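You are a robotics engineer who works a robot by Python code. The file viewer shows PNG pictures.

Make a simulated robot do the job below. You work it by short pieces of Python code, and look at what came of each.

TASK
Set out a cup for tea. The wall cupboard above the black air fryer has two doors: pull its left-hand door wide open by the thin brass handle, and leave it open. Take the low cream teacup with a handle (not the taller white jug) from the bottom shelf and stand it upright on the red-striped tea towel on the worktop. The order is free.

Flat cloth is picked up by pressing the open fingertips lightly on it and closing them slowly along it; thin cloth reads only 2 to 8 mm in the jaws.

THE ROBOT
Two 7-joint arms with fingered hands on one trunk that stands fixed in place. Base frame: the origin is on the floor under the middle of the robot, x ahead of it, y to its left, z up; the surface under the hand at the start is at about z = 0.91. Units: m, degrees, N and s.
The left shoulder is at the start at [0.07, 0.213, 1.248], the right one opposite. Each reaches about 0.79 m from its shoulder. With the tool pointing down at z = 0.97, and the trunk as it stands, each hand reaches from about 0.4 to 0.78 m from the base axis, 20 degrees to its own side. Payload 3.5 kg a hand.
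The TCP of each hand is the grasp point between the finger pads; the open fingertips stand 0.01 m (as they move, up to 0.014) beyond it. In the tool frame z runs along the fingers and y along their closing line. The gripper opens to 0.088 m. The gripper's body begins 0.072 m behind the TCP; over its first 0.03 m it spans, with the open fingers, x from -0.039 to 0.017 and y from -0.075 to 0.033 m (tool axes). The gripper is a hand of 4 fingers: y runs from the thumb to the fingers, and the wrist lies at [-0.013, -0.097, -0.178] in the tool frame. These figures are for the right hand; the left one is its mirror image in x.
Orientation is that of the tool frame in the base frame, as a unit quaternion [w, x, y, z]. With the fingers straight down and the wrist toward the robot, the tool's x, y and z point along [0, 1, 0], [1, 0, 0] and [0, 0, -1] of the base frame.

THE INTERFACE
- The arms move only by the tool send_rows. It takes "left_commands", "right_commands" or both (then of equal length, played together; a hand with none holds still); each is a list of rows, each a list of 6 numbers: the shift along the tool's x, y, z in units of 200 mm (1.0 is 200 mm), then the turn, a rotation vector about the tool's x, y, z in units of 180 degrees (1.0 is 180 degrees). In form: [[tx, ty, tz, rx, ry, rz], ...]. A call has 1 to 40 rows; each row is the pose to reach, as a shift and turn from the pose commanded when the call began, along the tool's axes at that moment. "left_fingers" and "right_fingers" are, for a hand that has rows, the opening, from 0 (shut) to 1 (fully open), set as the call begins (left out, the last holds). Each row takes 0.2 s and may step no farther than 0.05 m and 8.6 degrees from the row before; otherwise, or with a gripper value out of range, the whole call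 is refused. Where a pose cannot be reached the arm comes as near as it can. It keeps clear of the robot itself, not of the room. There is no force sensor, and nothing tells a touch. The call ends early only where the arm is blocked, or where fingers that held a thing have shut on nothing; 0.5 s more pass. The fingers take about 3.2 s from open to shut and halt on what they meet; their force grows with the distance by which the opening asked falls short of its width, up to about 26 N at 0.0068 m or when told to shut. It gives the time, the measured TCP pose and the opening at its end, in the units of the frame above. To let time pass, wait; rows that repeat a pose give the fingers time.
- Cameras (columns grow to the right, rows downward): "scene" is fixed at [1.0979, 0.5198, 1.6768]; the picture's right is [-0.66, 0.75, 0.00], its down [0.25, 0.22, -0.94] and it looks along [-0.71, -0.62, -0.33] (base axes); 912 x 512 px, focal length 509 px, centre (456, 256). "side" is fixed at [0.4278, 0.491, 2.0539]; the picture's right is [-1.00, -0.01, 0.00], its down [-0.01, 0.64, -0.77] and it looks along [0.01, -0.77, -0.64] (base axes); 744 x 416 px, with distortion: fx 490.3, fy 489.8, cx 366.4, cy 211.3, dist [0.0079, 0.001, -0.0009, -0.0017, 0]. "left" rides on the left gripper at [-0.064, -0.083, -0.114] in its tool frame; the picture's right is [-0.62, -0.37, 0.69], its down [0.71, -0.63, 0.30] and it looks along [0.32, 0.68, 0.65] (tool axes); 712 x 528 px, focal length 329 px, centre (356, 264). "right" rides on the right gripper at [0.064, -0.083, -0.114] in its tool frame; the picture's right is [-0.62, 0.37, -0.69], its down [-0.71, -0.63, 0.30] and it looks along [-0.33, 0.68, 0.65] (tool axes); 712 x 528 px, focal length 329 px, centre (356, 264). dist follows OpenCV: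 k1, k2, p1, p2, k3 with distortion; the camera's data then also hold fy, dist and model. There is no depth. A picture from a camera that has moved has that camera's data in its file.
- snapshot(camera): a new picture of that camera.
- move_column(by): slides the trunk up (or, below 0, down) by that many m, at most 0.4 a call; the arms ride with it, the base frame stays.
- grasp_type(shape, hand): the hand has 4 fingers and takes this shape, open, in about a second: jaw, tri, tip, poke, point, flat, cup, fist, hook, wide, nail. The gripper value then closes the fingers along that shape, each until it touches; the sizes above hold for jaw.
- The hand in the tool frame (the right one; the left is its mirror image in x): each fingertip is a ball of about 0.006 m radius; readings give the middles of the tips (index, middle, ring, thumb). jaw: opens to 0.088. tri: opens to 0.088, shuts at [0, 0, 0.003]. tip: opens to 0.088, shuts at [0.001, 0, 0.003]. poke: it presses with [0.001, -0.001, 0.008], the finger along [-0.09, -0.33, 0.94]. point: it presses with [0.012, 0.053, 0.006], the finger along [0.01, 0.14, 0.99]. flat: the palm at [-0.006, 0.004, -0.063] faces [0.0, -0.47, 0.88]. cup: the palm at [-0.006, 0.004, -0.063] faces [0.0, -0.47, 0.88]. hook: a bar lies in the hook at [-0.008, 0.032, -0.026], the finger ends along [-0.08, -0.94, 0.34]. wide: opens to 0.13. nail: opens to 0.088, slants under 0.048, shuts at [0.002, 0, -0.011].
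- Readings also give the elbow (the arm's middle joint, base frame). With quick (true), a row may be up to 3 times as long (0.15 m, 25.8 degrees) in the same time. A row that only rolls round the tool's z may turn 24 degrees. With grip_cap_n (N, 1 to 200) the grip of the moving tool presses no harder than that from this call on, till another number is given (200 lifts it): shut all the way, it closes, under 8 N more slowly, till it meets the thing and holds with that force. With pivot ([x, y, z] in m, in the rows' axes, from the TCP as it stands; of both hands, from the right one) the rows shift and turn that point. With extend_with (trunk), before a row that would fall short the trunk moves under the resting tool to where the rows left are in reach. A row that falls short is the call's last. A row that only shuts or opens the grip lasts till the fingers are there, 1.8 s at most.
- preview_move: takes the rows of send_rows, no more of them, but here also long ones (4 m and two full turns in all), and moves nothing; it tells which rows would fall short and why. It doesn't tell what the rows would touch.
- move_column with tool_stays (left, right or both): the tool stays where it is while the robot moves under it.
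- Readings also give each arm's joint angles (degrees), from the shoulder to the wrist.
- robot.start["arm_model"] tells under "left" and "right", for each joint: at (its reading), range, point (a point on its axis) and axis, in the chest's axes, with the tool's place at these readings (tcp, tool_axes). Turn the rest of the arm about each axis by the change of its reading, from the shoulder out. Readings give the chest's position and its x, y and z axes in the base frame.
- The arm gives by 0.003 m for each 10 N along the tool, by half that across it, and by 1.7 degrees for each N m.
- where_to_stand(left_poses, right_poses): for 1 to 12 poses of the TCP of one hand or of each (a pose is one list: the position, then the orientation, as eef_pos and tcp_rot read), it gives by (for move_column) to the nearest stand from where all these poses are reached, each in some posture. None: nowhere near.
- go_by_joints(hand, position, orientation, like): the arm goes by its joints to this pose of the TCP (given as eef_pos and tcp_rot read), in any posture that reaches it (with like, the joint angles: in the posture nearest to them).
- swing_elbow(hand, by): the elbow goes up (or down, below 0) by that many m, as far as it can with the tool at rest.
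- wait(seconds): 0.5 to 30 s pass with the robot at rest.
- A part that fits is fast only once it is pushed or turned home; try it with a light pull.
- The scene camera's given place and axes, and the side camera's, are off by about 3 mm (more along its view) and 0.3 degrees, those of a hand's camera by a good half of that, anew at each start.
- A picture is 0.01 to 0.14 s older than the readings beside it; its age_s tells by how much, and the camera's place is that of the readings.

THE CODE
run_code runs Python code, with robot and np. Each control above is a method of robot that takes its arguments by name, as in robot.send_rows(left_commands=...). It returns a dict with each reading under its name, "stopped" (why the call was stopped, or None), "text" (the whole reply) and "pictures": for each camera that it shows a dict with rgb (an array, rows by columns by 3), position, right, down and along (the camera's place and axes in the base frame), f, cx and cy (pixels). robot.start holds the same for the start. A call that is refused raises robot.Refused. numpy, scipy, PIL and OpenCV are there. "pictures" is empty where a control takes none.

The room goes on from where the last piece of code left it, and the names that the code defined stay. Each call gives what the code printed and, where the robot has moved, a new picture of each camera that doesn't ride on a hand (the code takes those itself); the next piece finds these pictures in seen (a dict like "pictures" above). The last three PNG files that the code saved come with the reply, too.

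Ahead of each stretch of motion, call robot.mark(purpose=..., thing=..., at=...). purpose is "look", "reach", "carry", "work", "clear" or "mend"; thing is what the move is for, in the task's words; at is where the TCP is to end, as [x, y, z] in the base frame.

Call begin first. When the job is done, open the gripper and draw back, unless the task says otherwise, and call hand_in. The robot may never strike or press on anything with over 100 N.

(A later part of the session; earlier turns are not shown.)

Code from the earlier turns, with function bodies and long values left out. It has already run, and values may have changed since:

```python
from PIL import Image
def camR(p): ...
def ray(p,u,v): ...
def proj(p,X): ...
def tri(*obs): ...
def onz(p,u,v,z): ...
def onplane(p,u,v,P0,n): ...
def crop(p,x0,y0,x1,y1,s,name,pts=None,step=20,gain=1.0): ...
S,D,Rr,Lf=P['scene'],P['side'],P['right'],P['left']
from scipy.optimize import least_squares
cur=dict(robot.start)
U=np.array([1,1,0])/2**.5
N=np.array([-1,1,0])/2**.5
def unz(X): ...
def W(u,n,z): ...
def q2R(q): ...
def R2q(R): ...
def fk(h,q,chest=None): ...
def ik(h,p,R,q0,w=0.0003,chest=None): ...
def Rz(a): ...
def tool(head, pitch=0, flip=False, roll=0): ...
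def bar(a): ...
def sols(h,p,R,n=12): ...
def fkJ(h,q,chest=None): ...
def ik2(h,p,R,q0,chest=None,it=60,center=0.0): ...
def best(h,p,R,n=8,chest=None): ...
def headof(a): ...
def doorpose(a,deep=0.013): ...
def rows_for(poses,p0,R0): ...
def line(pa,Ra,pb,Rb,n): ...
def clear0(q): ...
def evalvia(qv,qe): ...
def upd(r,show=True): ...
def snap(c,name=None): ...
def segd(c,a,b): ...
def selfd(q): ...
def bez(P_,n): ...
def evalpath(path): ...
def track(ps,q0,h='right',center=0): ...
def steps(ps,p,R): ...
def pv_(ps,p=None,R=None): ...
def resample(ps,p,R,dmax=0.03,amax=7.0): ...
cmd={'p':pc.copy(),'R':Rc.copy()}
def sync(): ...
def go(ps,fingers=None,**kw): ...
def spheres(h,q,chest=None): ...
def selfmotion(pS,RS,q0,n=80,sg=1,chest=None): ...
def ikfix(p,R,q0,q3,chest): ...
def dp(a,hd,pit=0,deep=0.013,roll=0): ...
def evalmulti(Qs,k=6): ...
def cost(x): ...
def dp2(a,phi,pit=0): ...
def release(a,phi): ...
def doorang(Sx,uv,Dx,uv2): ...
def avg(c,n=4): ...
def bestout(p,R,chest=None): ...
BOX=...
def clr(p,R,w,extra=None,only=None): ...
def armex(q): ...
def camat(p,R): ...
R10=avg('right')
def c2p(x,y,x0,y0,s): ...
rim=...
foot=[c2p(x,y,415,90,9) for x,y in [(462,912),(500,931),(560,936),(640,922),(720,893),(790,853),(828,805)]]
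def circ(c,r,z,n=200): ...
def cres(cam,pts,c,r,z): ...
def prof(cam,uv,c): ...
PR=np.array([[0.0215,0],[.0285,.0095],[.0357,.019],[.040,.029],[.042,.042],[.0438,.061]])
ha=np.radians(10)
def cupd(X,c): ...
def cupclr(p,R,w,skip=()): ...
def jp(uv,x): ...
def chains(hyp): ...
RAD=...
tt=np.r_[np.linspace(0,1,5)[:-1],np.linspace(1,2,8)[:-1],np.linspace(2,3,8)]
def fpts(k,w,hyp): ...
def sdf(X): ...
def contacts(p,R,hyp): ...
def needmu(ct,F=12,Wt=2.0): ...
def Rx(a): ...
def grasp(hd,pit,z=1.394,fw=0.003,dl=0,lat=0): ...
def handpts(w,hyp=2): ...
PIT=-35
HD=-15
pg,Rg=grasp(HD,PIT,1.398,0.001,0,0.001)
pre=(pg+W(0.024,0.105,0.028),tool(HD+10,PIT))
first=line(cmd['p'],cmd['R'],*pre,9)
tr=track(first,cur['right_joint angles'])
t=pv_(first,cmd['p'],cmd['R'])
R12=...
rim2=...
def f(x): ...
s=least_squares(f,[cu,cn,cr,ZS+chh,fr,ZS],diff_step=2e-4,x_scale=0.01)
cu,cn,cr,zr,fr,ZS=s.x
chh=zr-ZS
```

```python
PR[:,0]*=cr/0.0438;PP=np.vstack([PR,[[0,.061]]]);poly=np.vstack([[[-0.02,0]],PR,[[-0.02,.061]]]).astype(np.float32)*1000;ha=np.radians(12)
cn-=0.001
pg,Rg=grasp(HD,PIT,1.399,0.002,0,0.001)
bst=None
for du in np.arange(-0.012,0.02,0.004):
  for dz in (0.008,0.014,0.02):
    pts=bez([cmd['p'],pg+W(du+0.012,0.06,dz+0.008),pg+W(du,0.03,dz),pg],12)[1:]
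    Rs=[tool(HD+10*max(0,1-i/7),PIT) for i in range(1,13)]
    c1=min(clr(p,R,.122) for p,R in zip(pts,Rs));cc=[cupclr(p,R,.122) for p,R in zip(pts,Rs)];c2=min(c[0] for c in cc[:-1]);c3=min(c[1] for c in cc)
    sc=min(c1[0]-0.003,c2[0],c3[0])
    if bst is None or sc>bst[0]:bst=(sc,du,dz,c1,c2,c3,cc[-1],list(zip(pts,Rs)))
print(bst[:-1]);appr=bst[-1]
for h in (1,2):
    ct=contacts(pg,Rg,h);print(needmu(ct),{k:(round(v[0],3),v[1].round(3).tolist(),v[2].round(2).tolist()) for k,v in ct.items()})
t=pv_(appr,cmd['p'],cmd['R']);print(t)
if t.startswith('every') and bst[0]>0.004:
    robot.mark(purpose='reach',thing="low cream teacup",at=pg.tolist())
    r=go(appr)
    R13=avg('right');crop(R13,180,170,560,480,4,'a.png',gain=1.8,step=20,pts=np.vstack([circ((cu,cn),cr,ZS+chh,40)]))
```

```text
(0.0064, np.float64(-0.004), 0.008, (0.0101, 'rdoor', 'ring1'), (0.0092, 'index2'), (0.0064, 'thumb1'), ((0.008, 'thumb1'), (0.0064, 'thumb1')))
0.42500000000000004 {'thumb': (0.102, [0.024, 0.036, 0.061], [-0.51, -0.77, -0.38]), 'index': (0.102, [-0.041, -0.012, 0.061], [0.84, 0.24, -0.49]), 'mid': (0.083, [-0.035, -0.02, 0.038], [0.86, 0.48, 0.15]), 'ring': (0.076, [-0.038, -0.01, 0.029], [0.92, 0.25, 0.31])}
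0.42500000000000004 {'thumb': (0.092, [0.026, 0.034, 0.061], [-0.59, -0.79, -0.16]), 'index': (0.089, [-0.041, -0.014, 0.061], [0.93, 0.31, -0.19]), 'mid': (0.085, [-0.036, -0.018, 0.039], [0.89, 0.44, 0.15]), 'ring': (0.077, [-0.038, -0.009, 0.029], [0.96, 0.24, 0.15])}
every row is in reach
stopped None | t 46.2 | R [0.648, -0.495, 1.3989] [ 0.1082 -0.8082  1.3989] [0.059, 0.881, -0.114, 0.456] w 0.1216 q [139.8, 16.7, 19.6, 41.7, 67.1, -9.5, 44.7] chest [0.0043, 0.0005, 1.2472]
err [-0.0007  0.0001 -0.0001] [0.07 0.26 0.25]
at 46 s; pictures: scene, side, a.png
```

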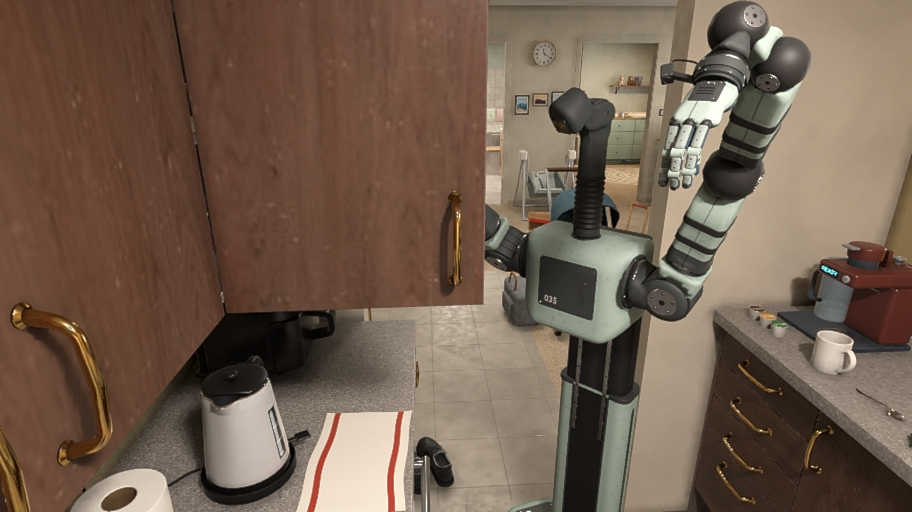

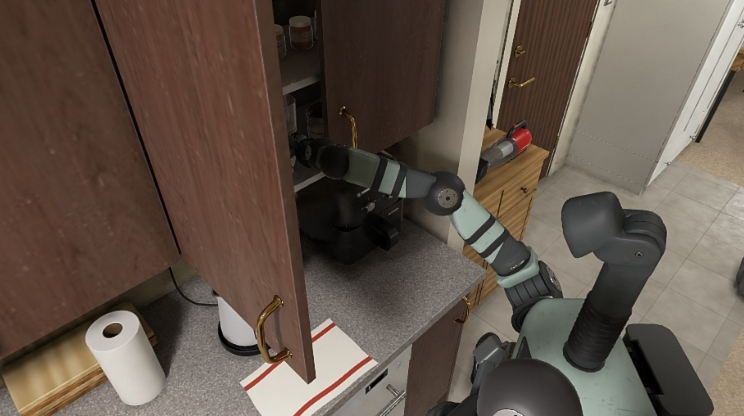

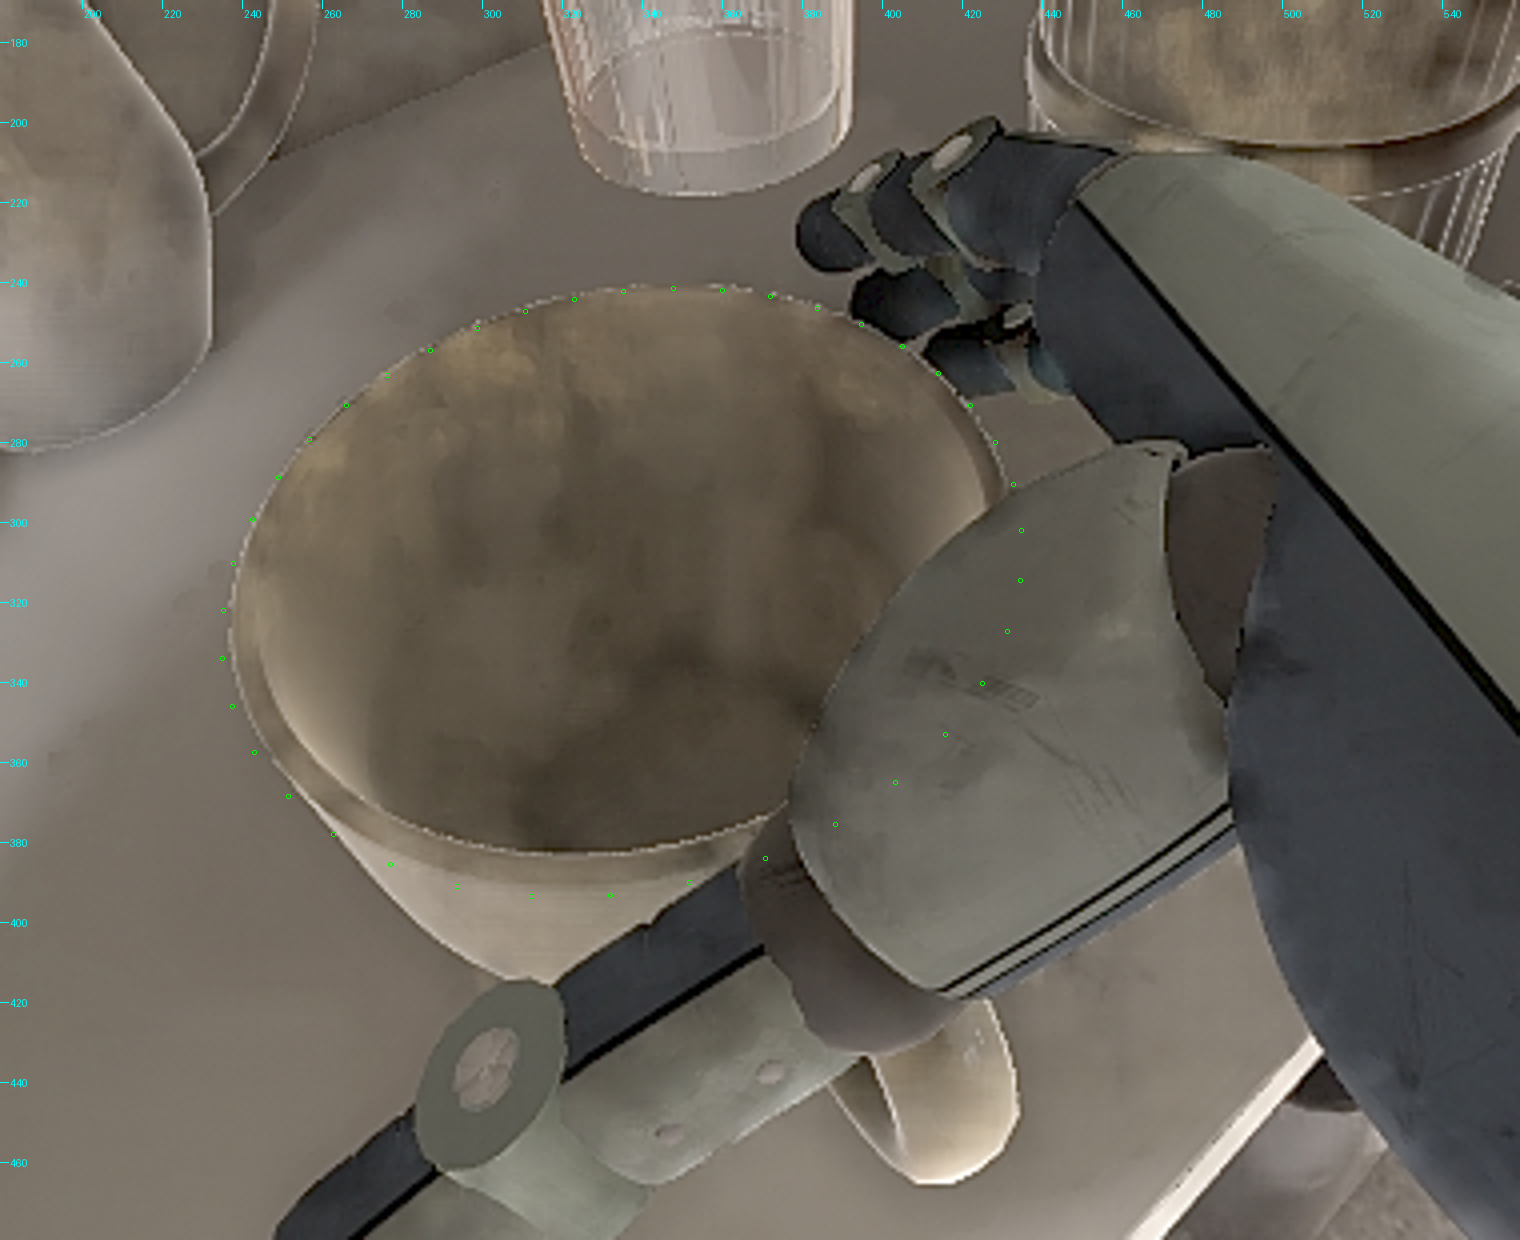

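```python
r=go([(pg,Rg)],fingers=0.0,grip_cap_n=12);print(r['text'])
R14=avg('right');crop(R14,180,170,560,480,4,'a.png',gain=1.8,step=20,pts=np.vstack([circ((cu,cn),cr,ZS+chh,40)]))
```

```text
stopped None | t 48.7 | R [0.6487, -0.494, 1.3994] [ 0.1094 -0.808   1.3994] [0.06, 0.88, -0.113, 0.457] w 0.0823 q [139.8, 16.7, 19.6, 41.7, 67.1, -9.4, 44.7] chest [0.0037, 0.0004, 1.2472]
err [0.     0.0011 0.0004] [-0.1   0.13  0.3 ]
clock: 48.7
left_eef_pos: [0.4097, 0.3046, 1.5506]
left_tcp_rot: [-0.001, 0.707, 0.707, -0.001]
left_grip_width: 0.0877
left_shape: jaw
left_fingertips: [[-0.006, 0.0485, 0.002], [0.0089, 0.0505, 0.0028], [0.0229, 0.0501, 0.0005], [0.0001, -0.05, 0.0008]]
left_joint angles: [170.0, 18.3, -0.4, 34.7, -61.3, -103.8, 46.7]
left_elbow: [0.1495, 0.3051, 1.5189]
right_eef_pos: [0.6487, -0.494, 1.3994]
right_tcp_rot: [0.06, 0.88, -0.113, 0.457]
right_grip_width: 0.0823
right_shape: wide
right_fingertips: [[0.0051, 0.0517, 0.0011], [-0.0092, 0.0452, 0.0039], [-0.0229, 0.0433, 0.0012], [-0.0003, -0.0467, 0.0015]]
right_joint angles: [139.8, 16.7, 19.6, 41.7, 67.1, -9.4, 44.7]
right_elbow: [0.2762, -0.2869, 1.4488]
right joints allow a turn about the tool's z of: [0.0, -160.0]
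trunk travel left (down, up): [-0.811, 0.029]
chest position: [0.0037, 0.0004, 1.2472]
chest axes: [[1.0, -0.0001, -0.0027], [0.0001, 1.0, 0.0002], [0.0027, -0.0002, 1.0]]
at 49 s; pictures: scene, side, a.png
```

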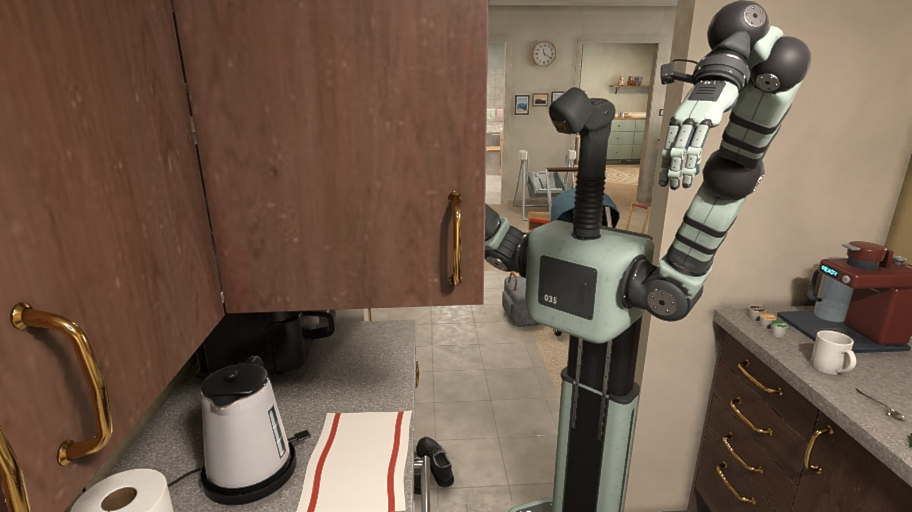

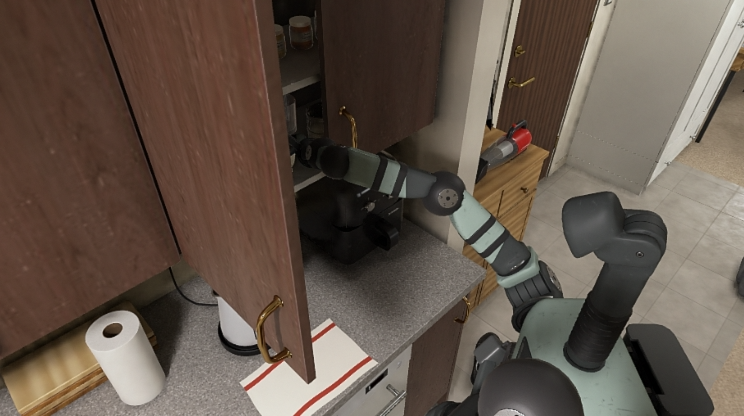

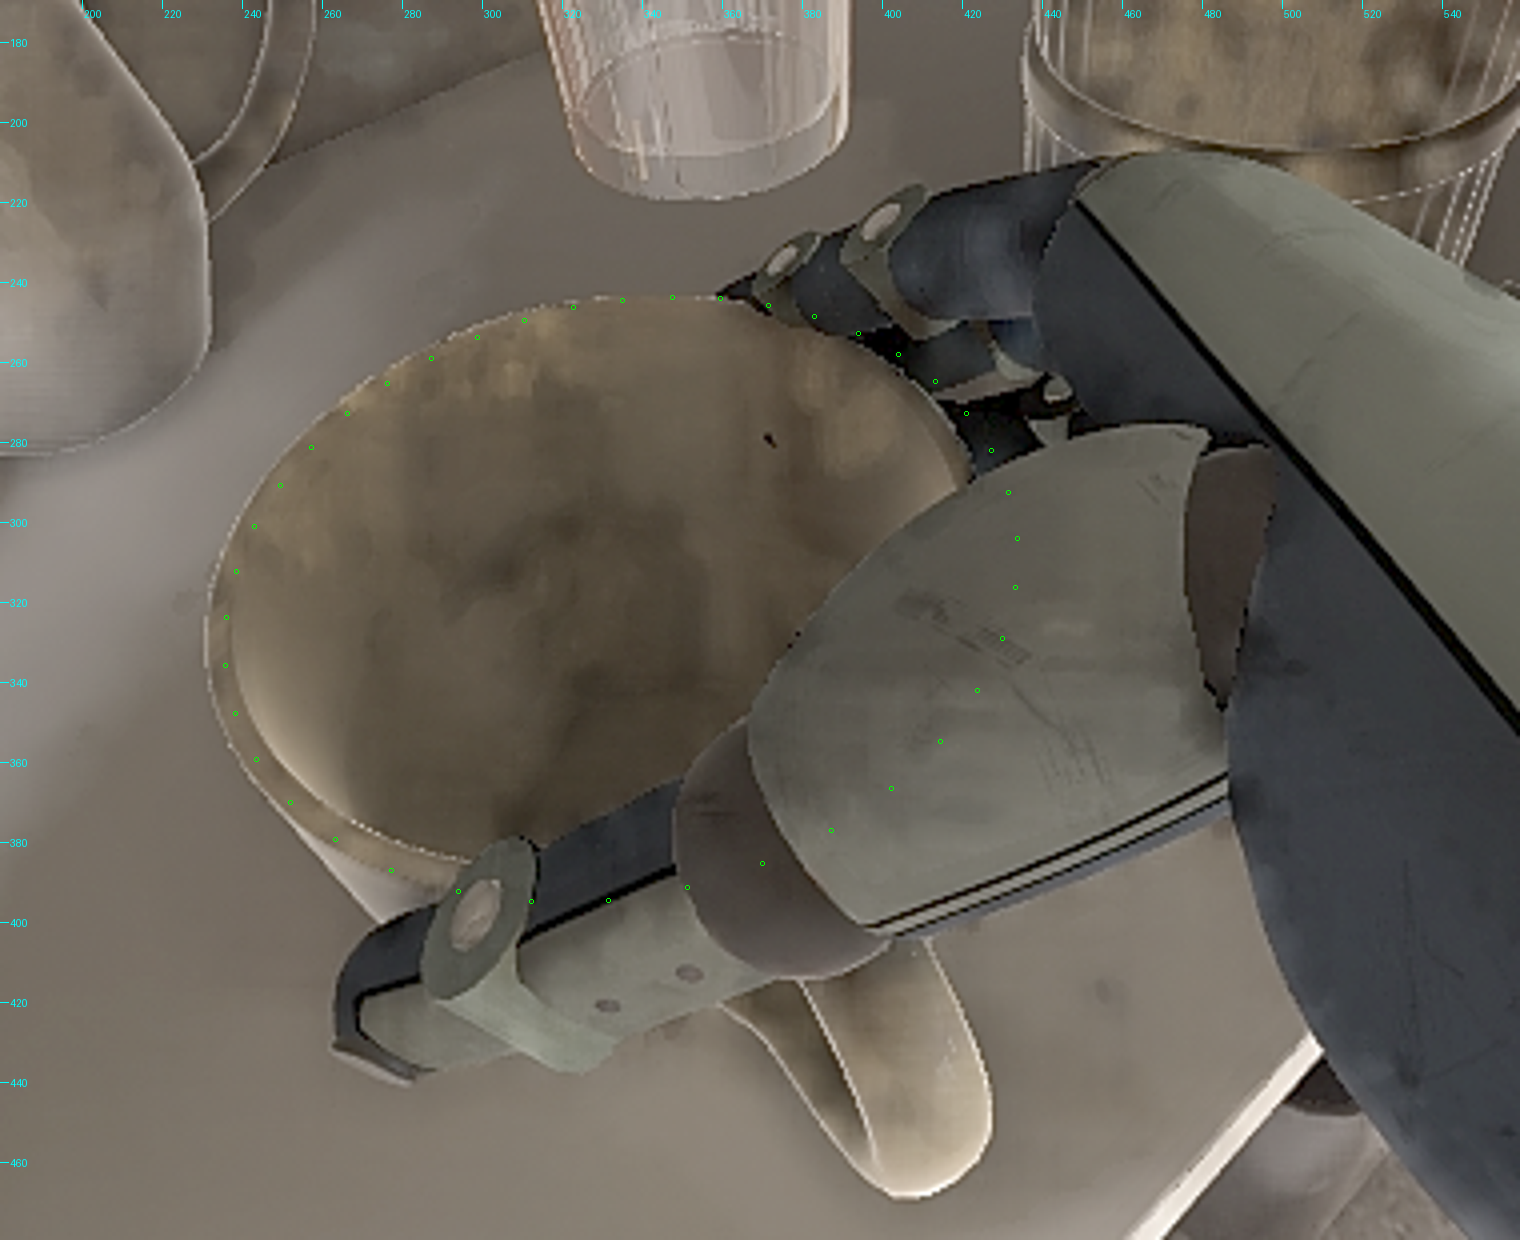

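```python
TOW=W(.258,-.558,0.92+0.047)
robot.mark(purpose='carry',thing="low cream teacup",at=TOW.tolist())
ps=[(pg+W(0,0,.003),Rg),(pg+W(0.001,0.002,.008),Rg),(pg+W(0.003,0.008,.013),Rg),(pg+W(0.005,0.016,.015),Rg)]
print(clr(*ps[-1],.088),pv_(ps,cmd['p'],cmd['R']))
r=go(ps);print(r['right_fingertips'])
R15=avg('right');crop(R15,180,170,560,480,4,'a.png',gain=1.8,step=20)
```

```text
(0.0223, 'rdoor', 'ring0') every row is in reach
stopped None | t 50.1 | R [0.6407, -0.4797, 1.4128] [ 0.1138 -0.7922  1.4128] [0.059, 0.879, -0.116, 0.458] w 0.082 q [141.9, 15.3, 20.3, 42.9, 69.3, -10.0, 45.0] chest [0.0036, 0.0008, 1.2475]
err [-0.0002  0.0006 -0.0012] [ 0.13 -0.06  0.04]
[[0.0053, 0.0496, 0.0013], [-0.0092, 0.0448, 0.003], [-0.023, 0.042, 0.0003], [-0.0013, -0.0473, 0.0014]]
at 50 s; pictures: scene, side, a.png
```

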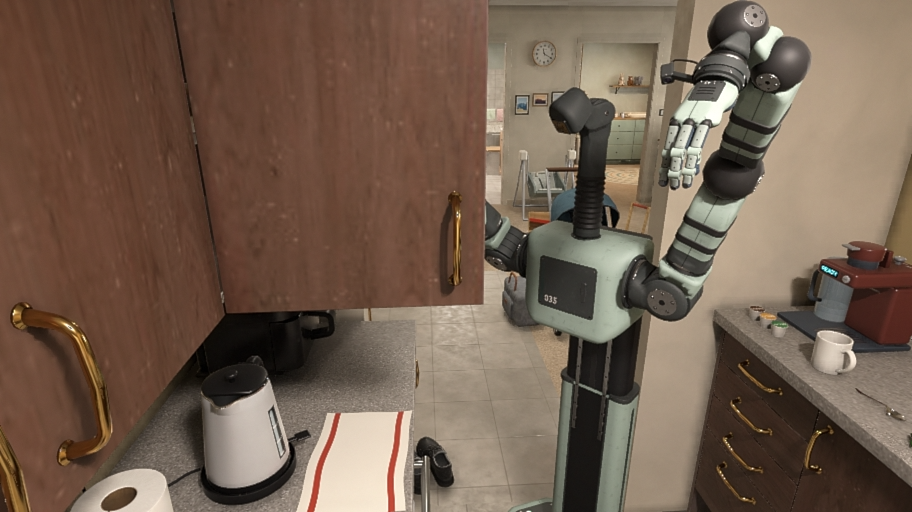

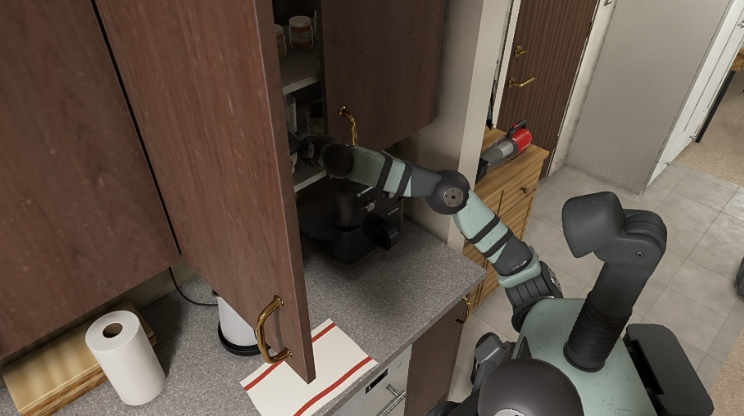

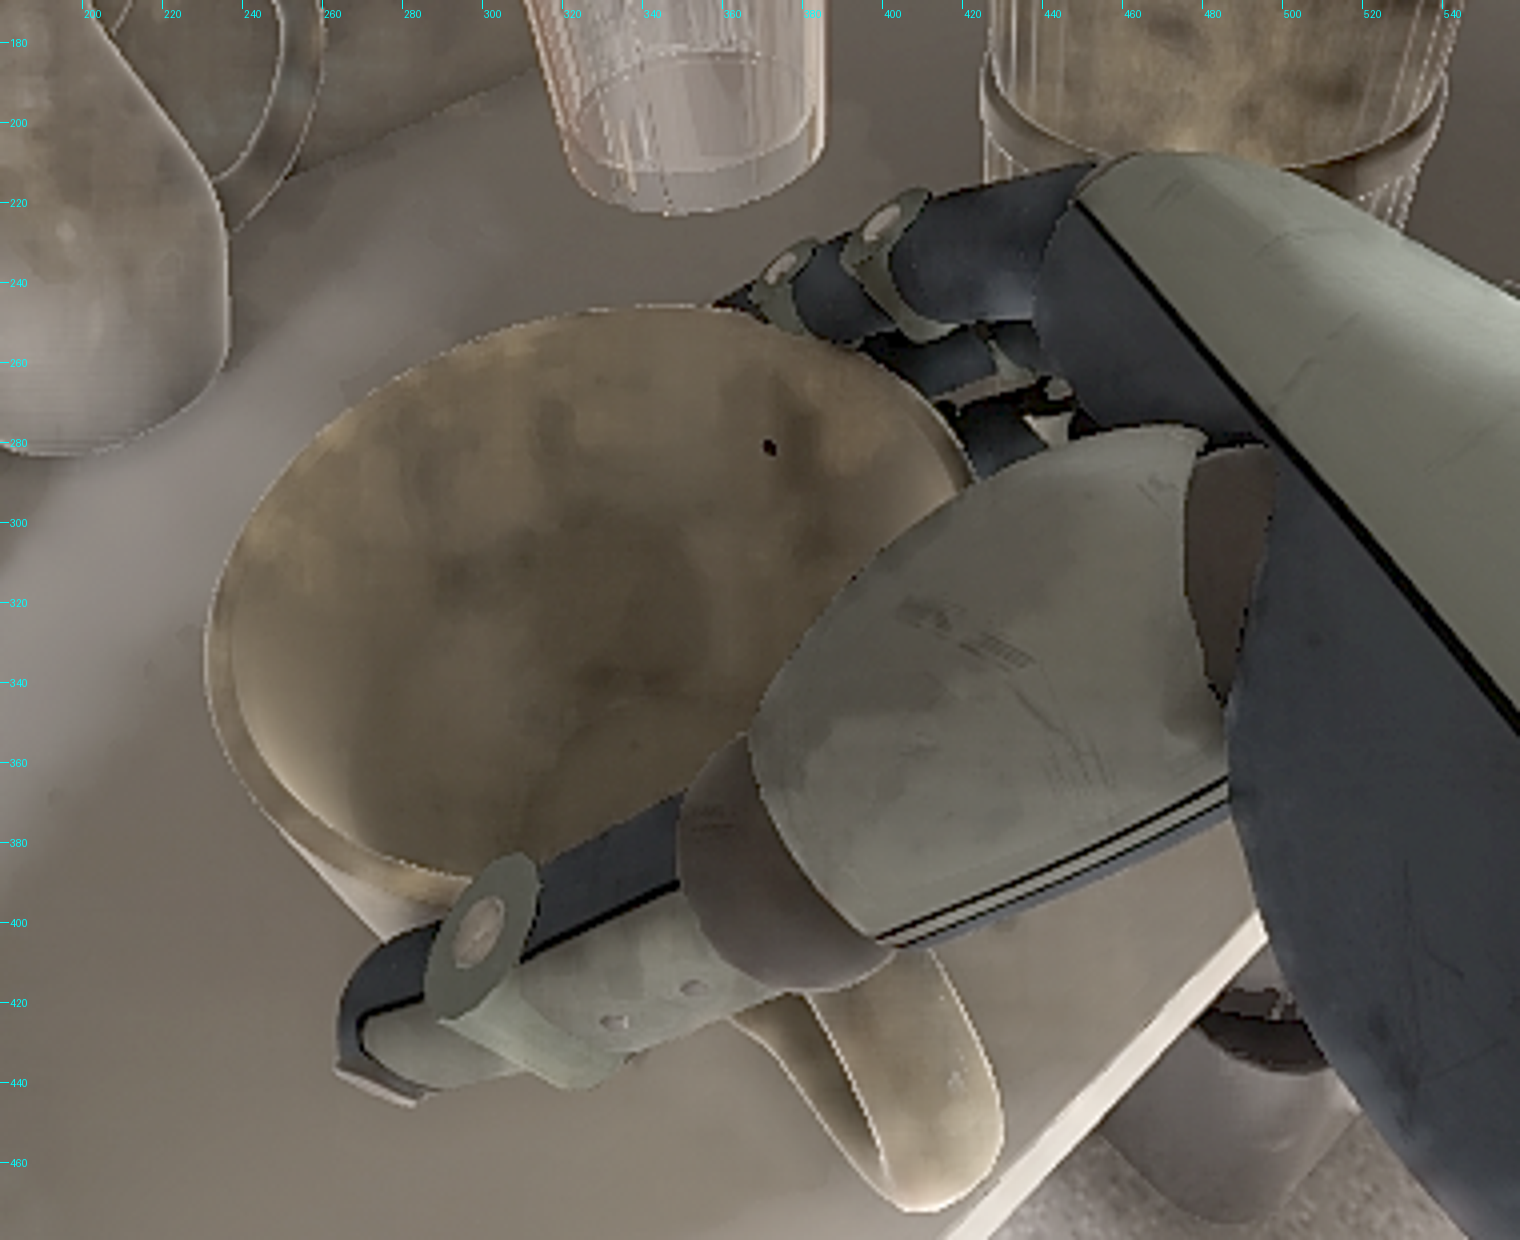

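```python
from scipy.interpolate import CubicSpline
K=np.array([np.r_[unz(cmd['p']),HD],[.125,-.755,1.416,-11],[.148,-.705,1.417,-2],[.175,-.655,1.412,9],[.2,-.615,1.38,18],[.222,-.588,1.30,23],[.243,-.568,1.15,25],[.255,-.56,1.0,25]])
d=np.r_[0,np.cumsum(np.linalg.norm(np.diff(K[:,:3],axis=0),axis=1))];sp=CubicSpline(d,K,bc_type='natural')
n=26;v=np.minimum(1,np.minimum(np.arange(1,n+1)/7,np.arange(n,0,-1)/4));s=np.cumsum(v)/v.sum()*d[-1]
ps=[(W(*sp(x)[:3]),tool(sp(x)[3],PIT)) for x in s];print(steps(ps,cmd['p'],cmd['R']).max(0))
tr=track(ps,cur['right_joint angles'])
c=min(clr(p,R,.088,armex(t[0])) for (p,R),t in zip(ps,tr))
def cupenv(p):
    X=np.vstack([unz(p)+np.c_[r_*np.cos(np.arange(16)*np.pi/8),r_*np.sin(np.arange(16)*np.pi/8),np.full(16,h_-0.048)] for r_,h_ in PR])
    return min((round(float(np.linalg.norm(np.maximum(0,np.maximum(np.array(a)-X,X-np.array(b))),axis=1).min()),4),k) for k,(a,b) in BOX.items())
c2=min(cupenv(p) for p,R in ps);print(c,c2)
t=pv_(ps+[(TOW,ps[-1][1])],cmd['p'],cmd['R']);print(t)
if t.startswith('every') and c[0]>0.012 and c2[0]>0.008:
    robot.mark(purpose='carry',thing="low cream teacup",at=TOW.tolist())
    r=go(ps);print(r['right_fingertips'])
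    R16=avg('right');crop(R16,0,0,712,528,2,'b.png',step=50)
    S16=avg('scene');D16=avg('side');crop(S16,290,360,470,512,6,'a.png',step=10)
```

```text
[0.0284 5.4232]
(0.0227, 'rdoor', 'ring0') (0.0152, 'bottom')
every row is in reach
stopped None | t 55.8 | R [0.5762, -0.2143, 0.9992] [ 0.2559 -0.559   0.9992] [-0.099, 0.866, 0.192, 0.451] w 0.0813 q [112.4, 19.7, 32.8, 113.3, 57.1, 58.1, 89.2] chest [0.0034, 0.0006, 1.2478]
err [-0.0001  0.0014 -0.0008] [-0.09 -0.04 -0.05]
[[0.0049, 0.05, 0.0023], [-0.0089, 0.0453, 0.005], [-0.0229, 0.0419, -0.0002], [-0.0013, -0.0473, 0.0014]]
at 56 s; pictures: scene, side, b.png, a.png
```

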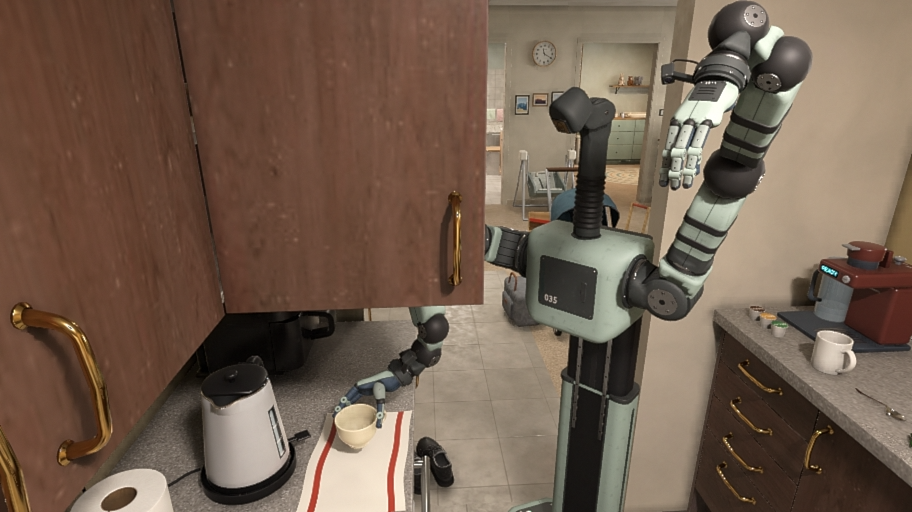

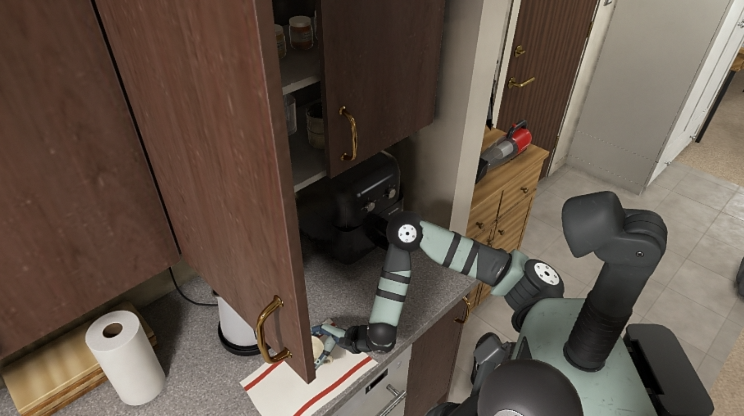

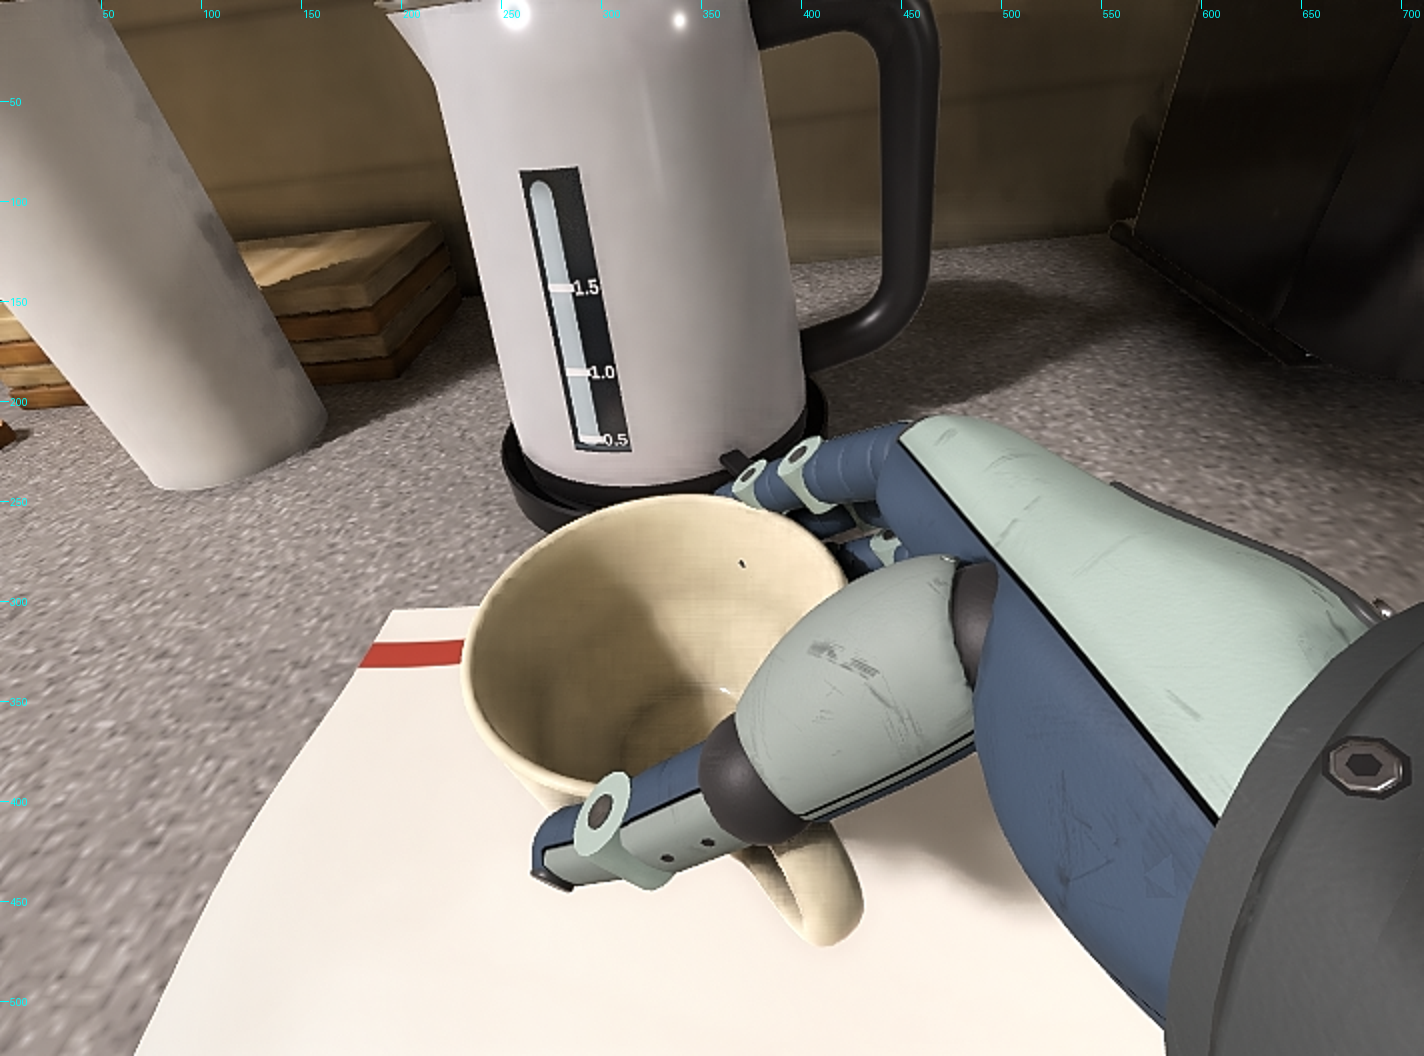

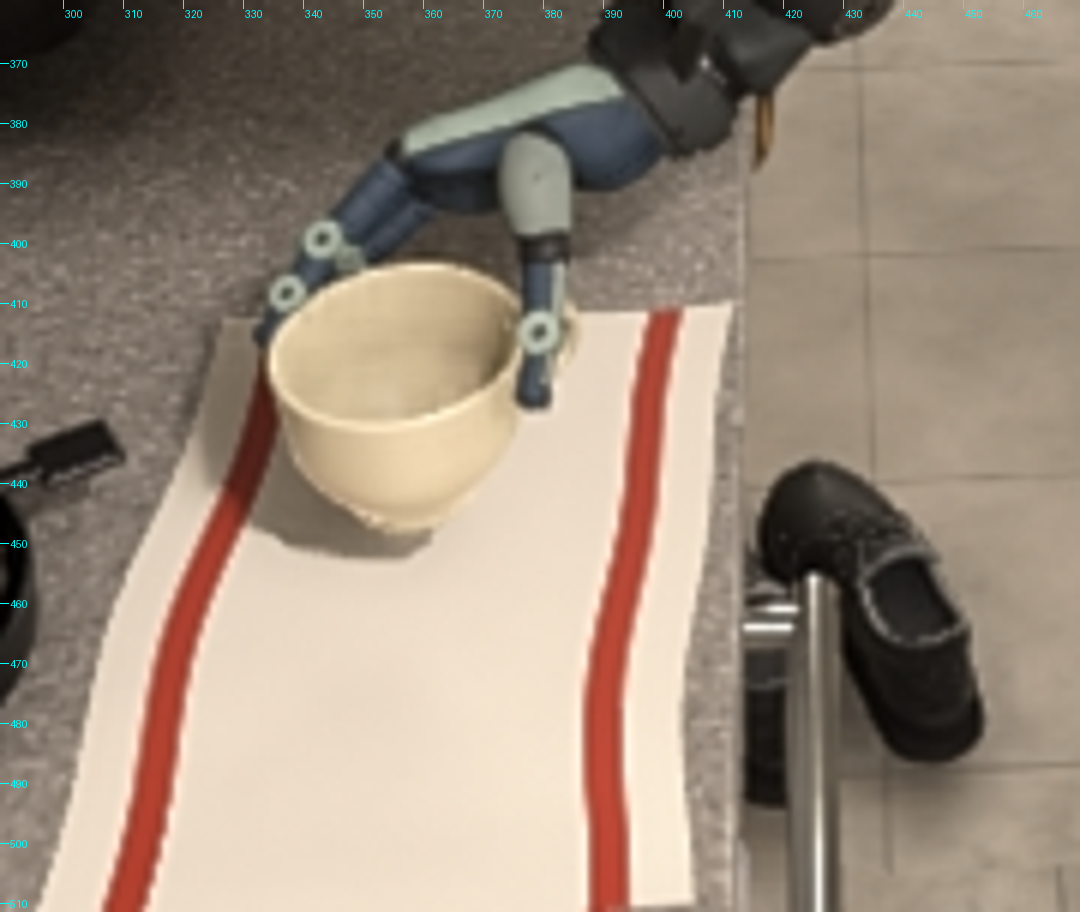

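```python
a=crop(Rr,135,150,165,180,14,None,step=5);b=crop(R16,170,290,230,350,7,None,step=10);c=crop(Lf,660,78,700,118,10,None,step=5)
im=Image.new('RGB',(1250,420));im.paste(a,(0,0));im.paste(b,(425,0));im.paste(c,(850,0));im.save('a.png')
for o in [((Rr,153,167),(R16,196,305)),((D,239.5,382),(R16,196,305)),((Lf,671,91),(R16,196,305)),((Rr,153,167),(Lf,671,91),(R16,196,305))]:
    X,e=tri(*o);print(unz(X),e)
crop(R16,210,225,450,420,6,'b.png',step=20)
```

```text
[ 0.4071 -0.6607  0.9159] [0.0018, 0.0018]
[ 0.4059 -0.6637  0.9154] [0.0022, 0.0022]
[ 0.4095 -0.6638  0.9098] [0.0018, 0.0018]
[ 0.4095 -0.6616  0.9124] [0.0017, 0.0018, 0.0025]
at 56 s; pictures: a.png, b.png
```

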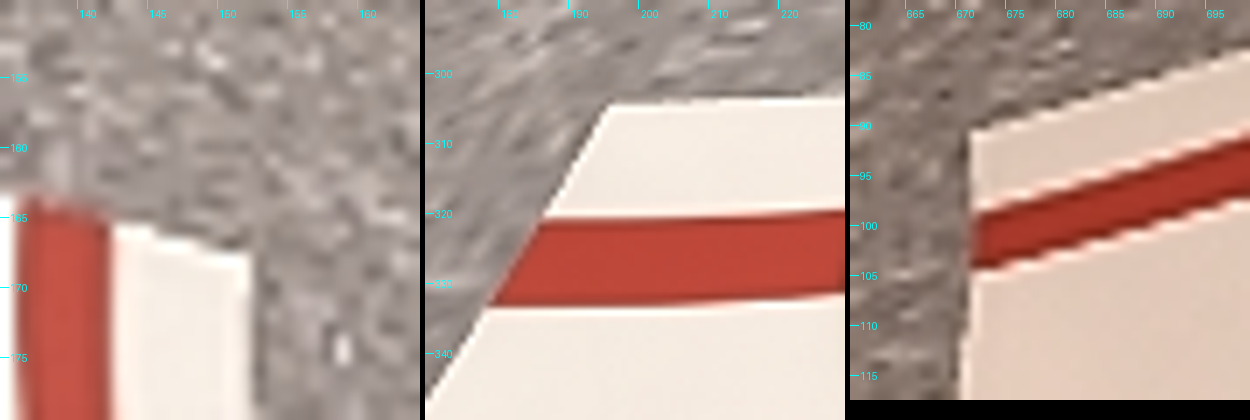

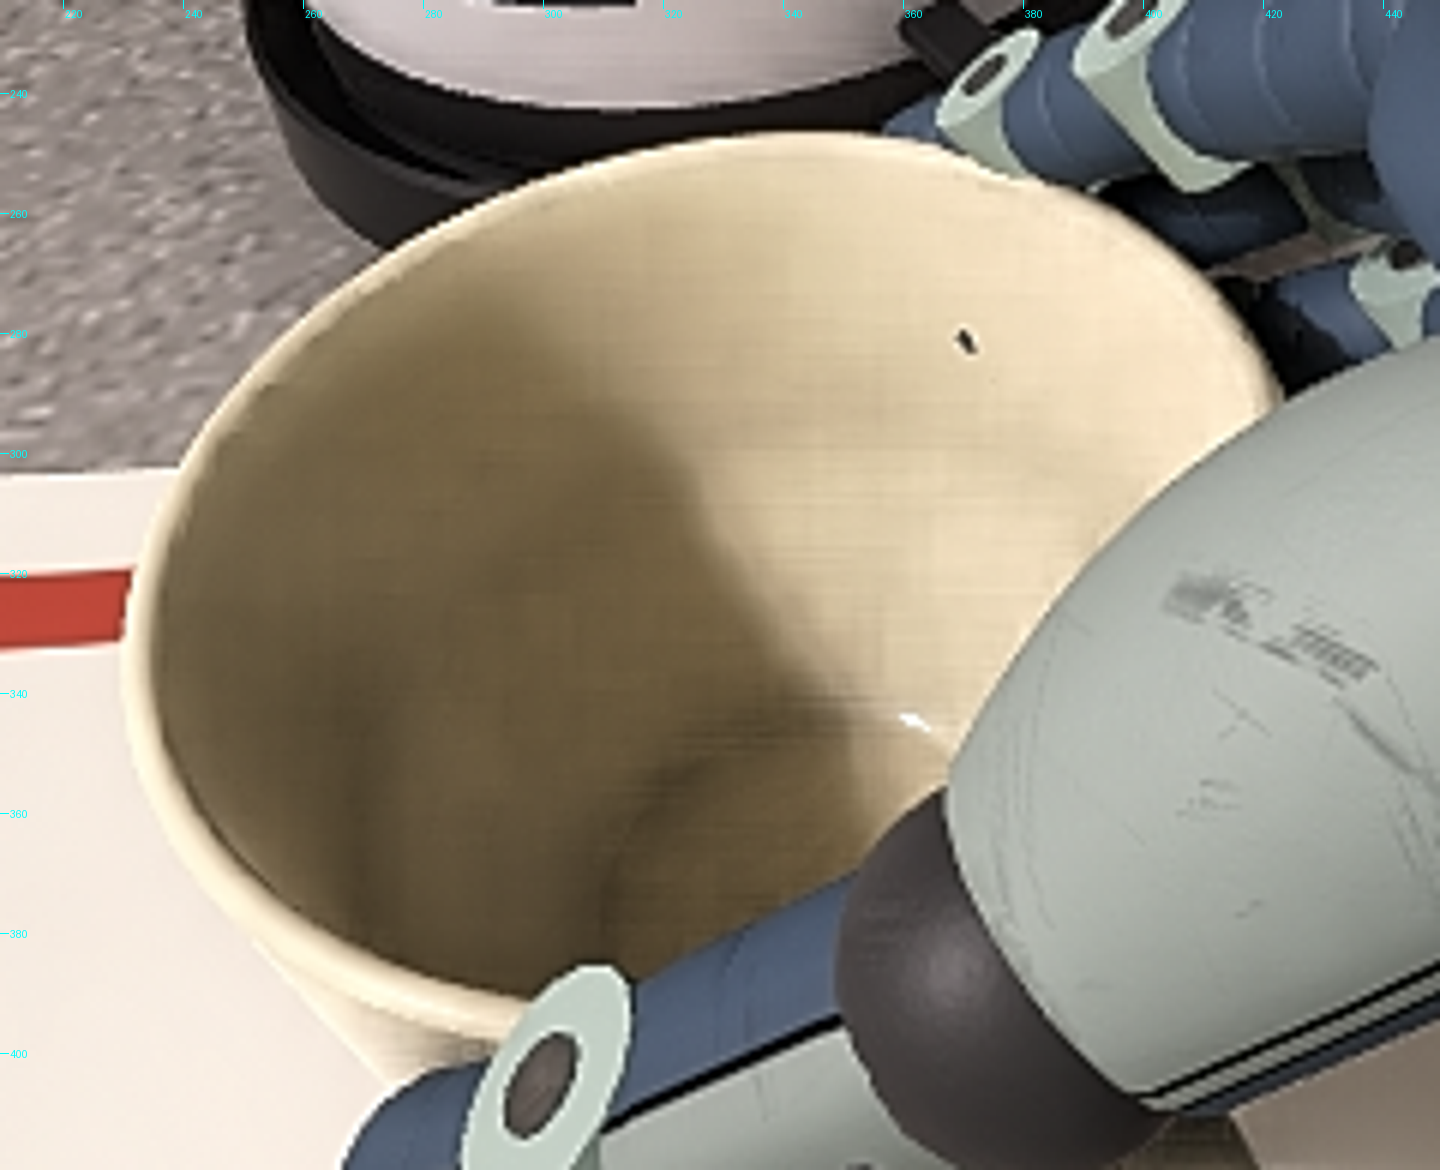

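```python
Rp=cmd['R'];pl=W(.255,-.559,0.9605)
ps=[(cmd['p']+(pl-cmd['p'])*s,Rp) for s in (0.15,0.4,0.63,0.8,0.9,0.96,1.0)]
robot.mark(purpose='carry',thing="low cream teacup",at=pl.tolist())
r=go(ps);print(r['right_fingertips'])
R17=avg('right');crop(R17,210,225,450,420,6,'b.png',step=20)
S17=avg('scene');crop(S17,290,360,470,512,6,'a.png',step=10)
```

```text
stopped None | t 57.6 | R [0.5758, -0.214, 0.962] [ 0.2558 -0.5585  0.962 ] [-0.098, 0.866, 0.192, 0.452] w 0.0814 q [106.2, 17.8, 31.2, 108.6, 53.5, 61.1, 88.3] chest [0.003, 0.0002, 1.2484]
err [0.0002 0.001  0.0015] [-0.17 -0.16 -0.11]
[[0.0049, 0.05, 0.0016], [-0.0089, 0.0453, 0.005], [-0.0234, 0.0413, 0.0012], [-0.0002, -0.0468, 0.0019]]
at 58 s; pictures: scene, side, b.png, a.png
```

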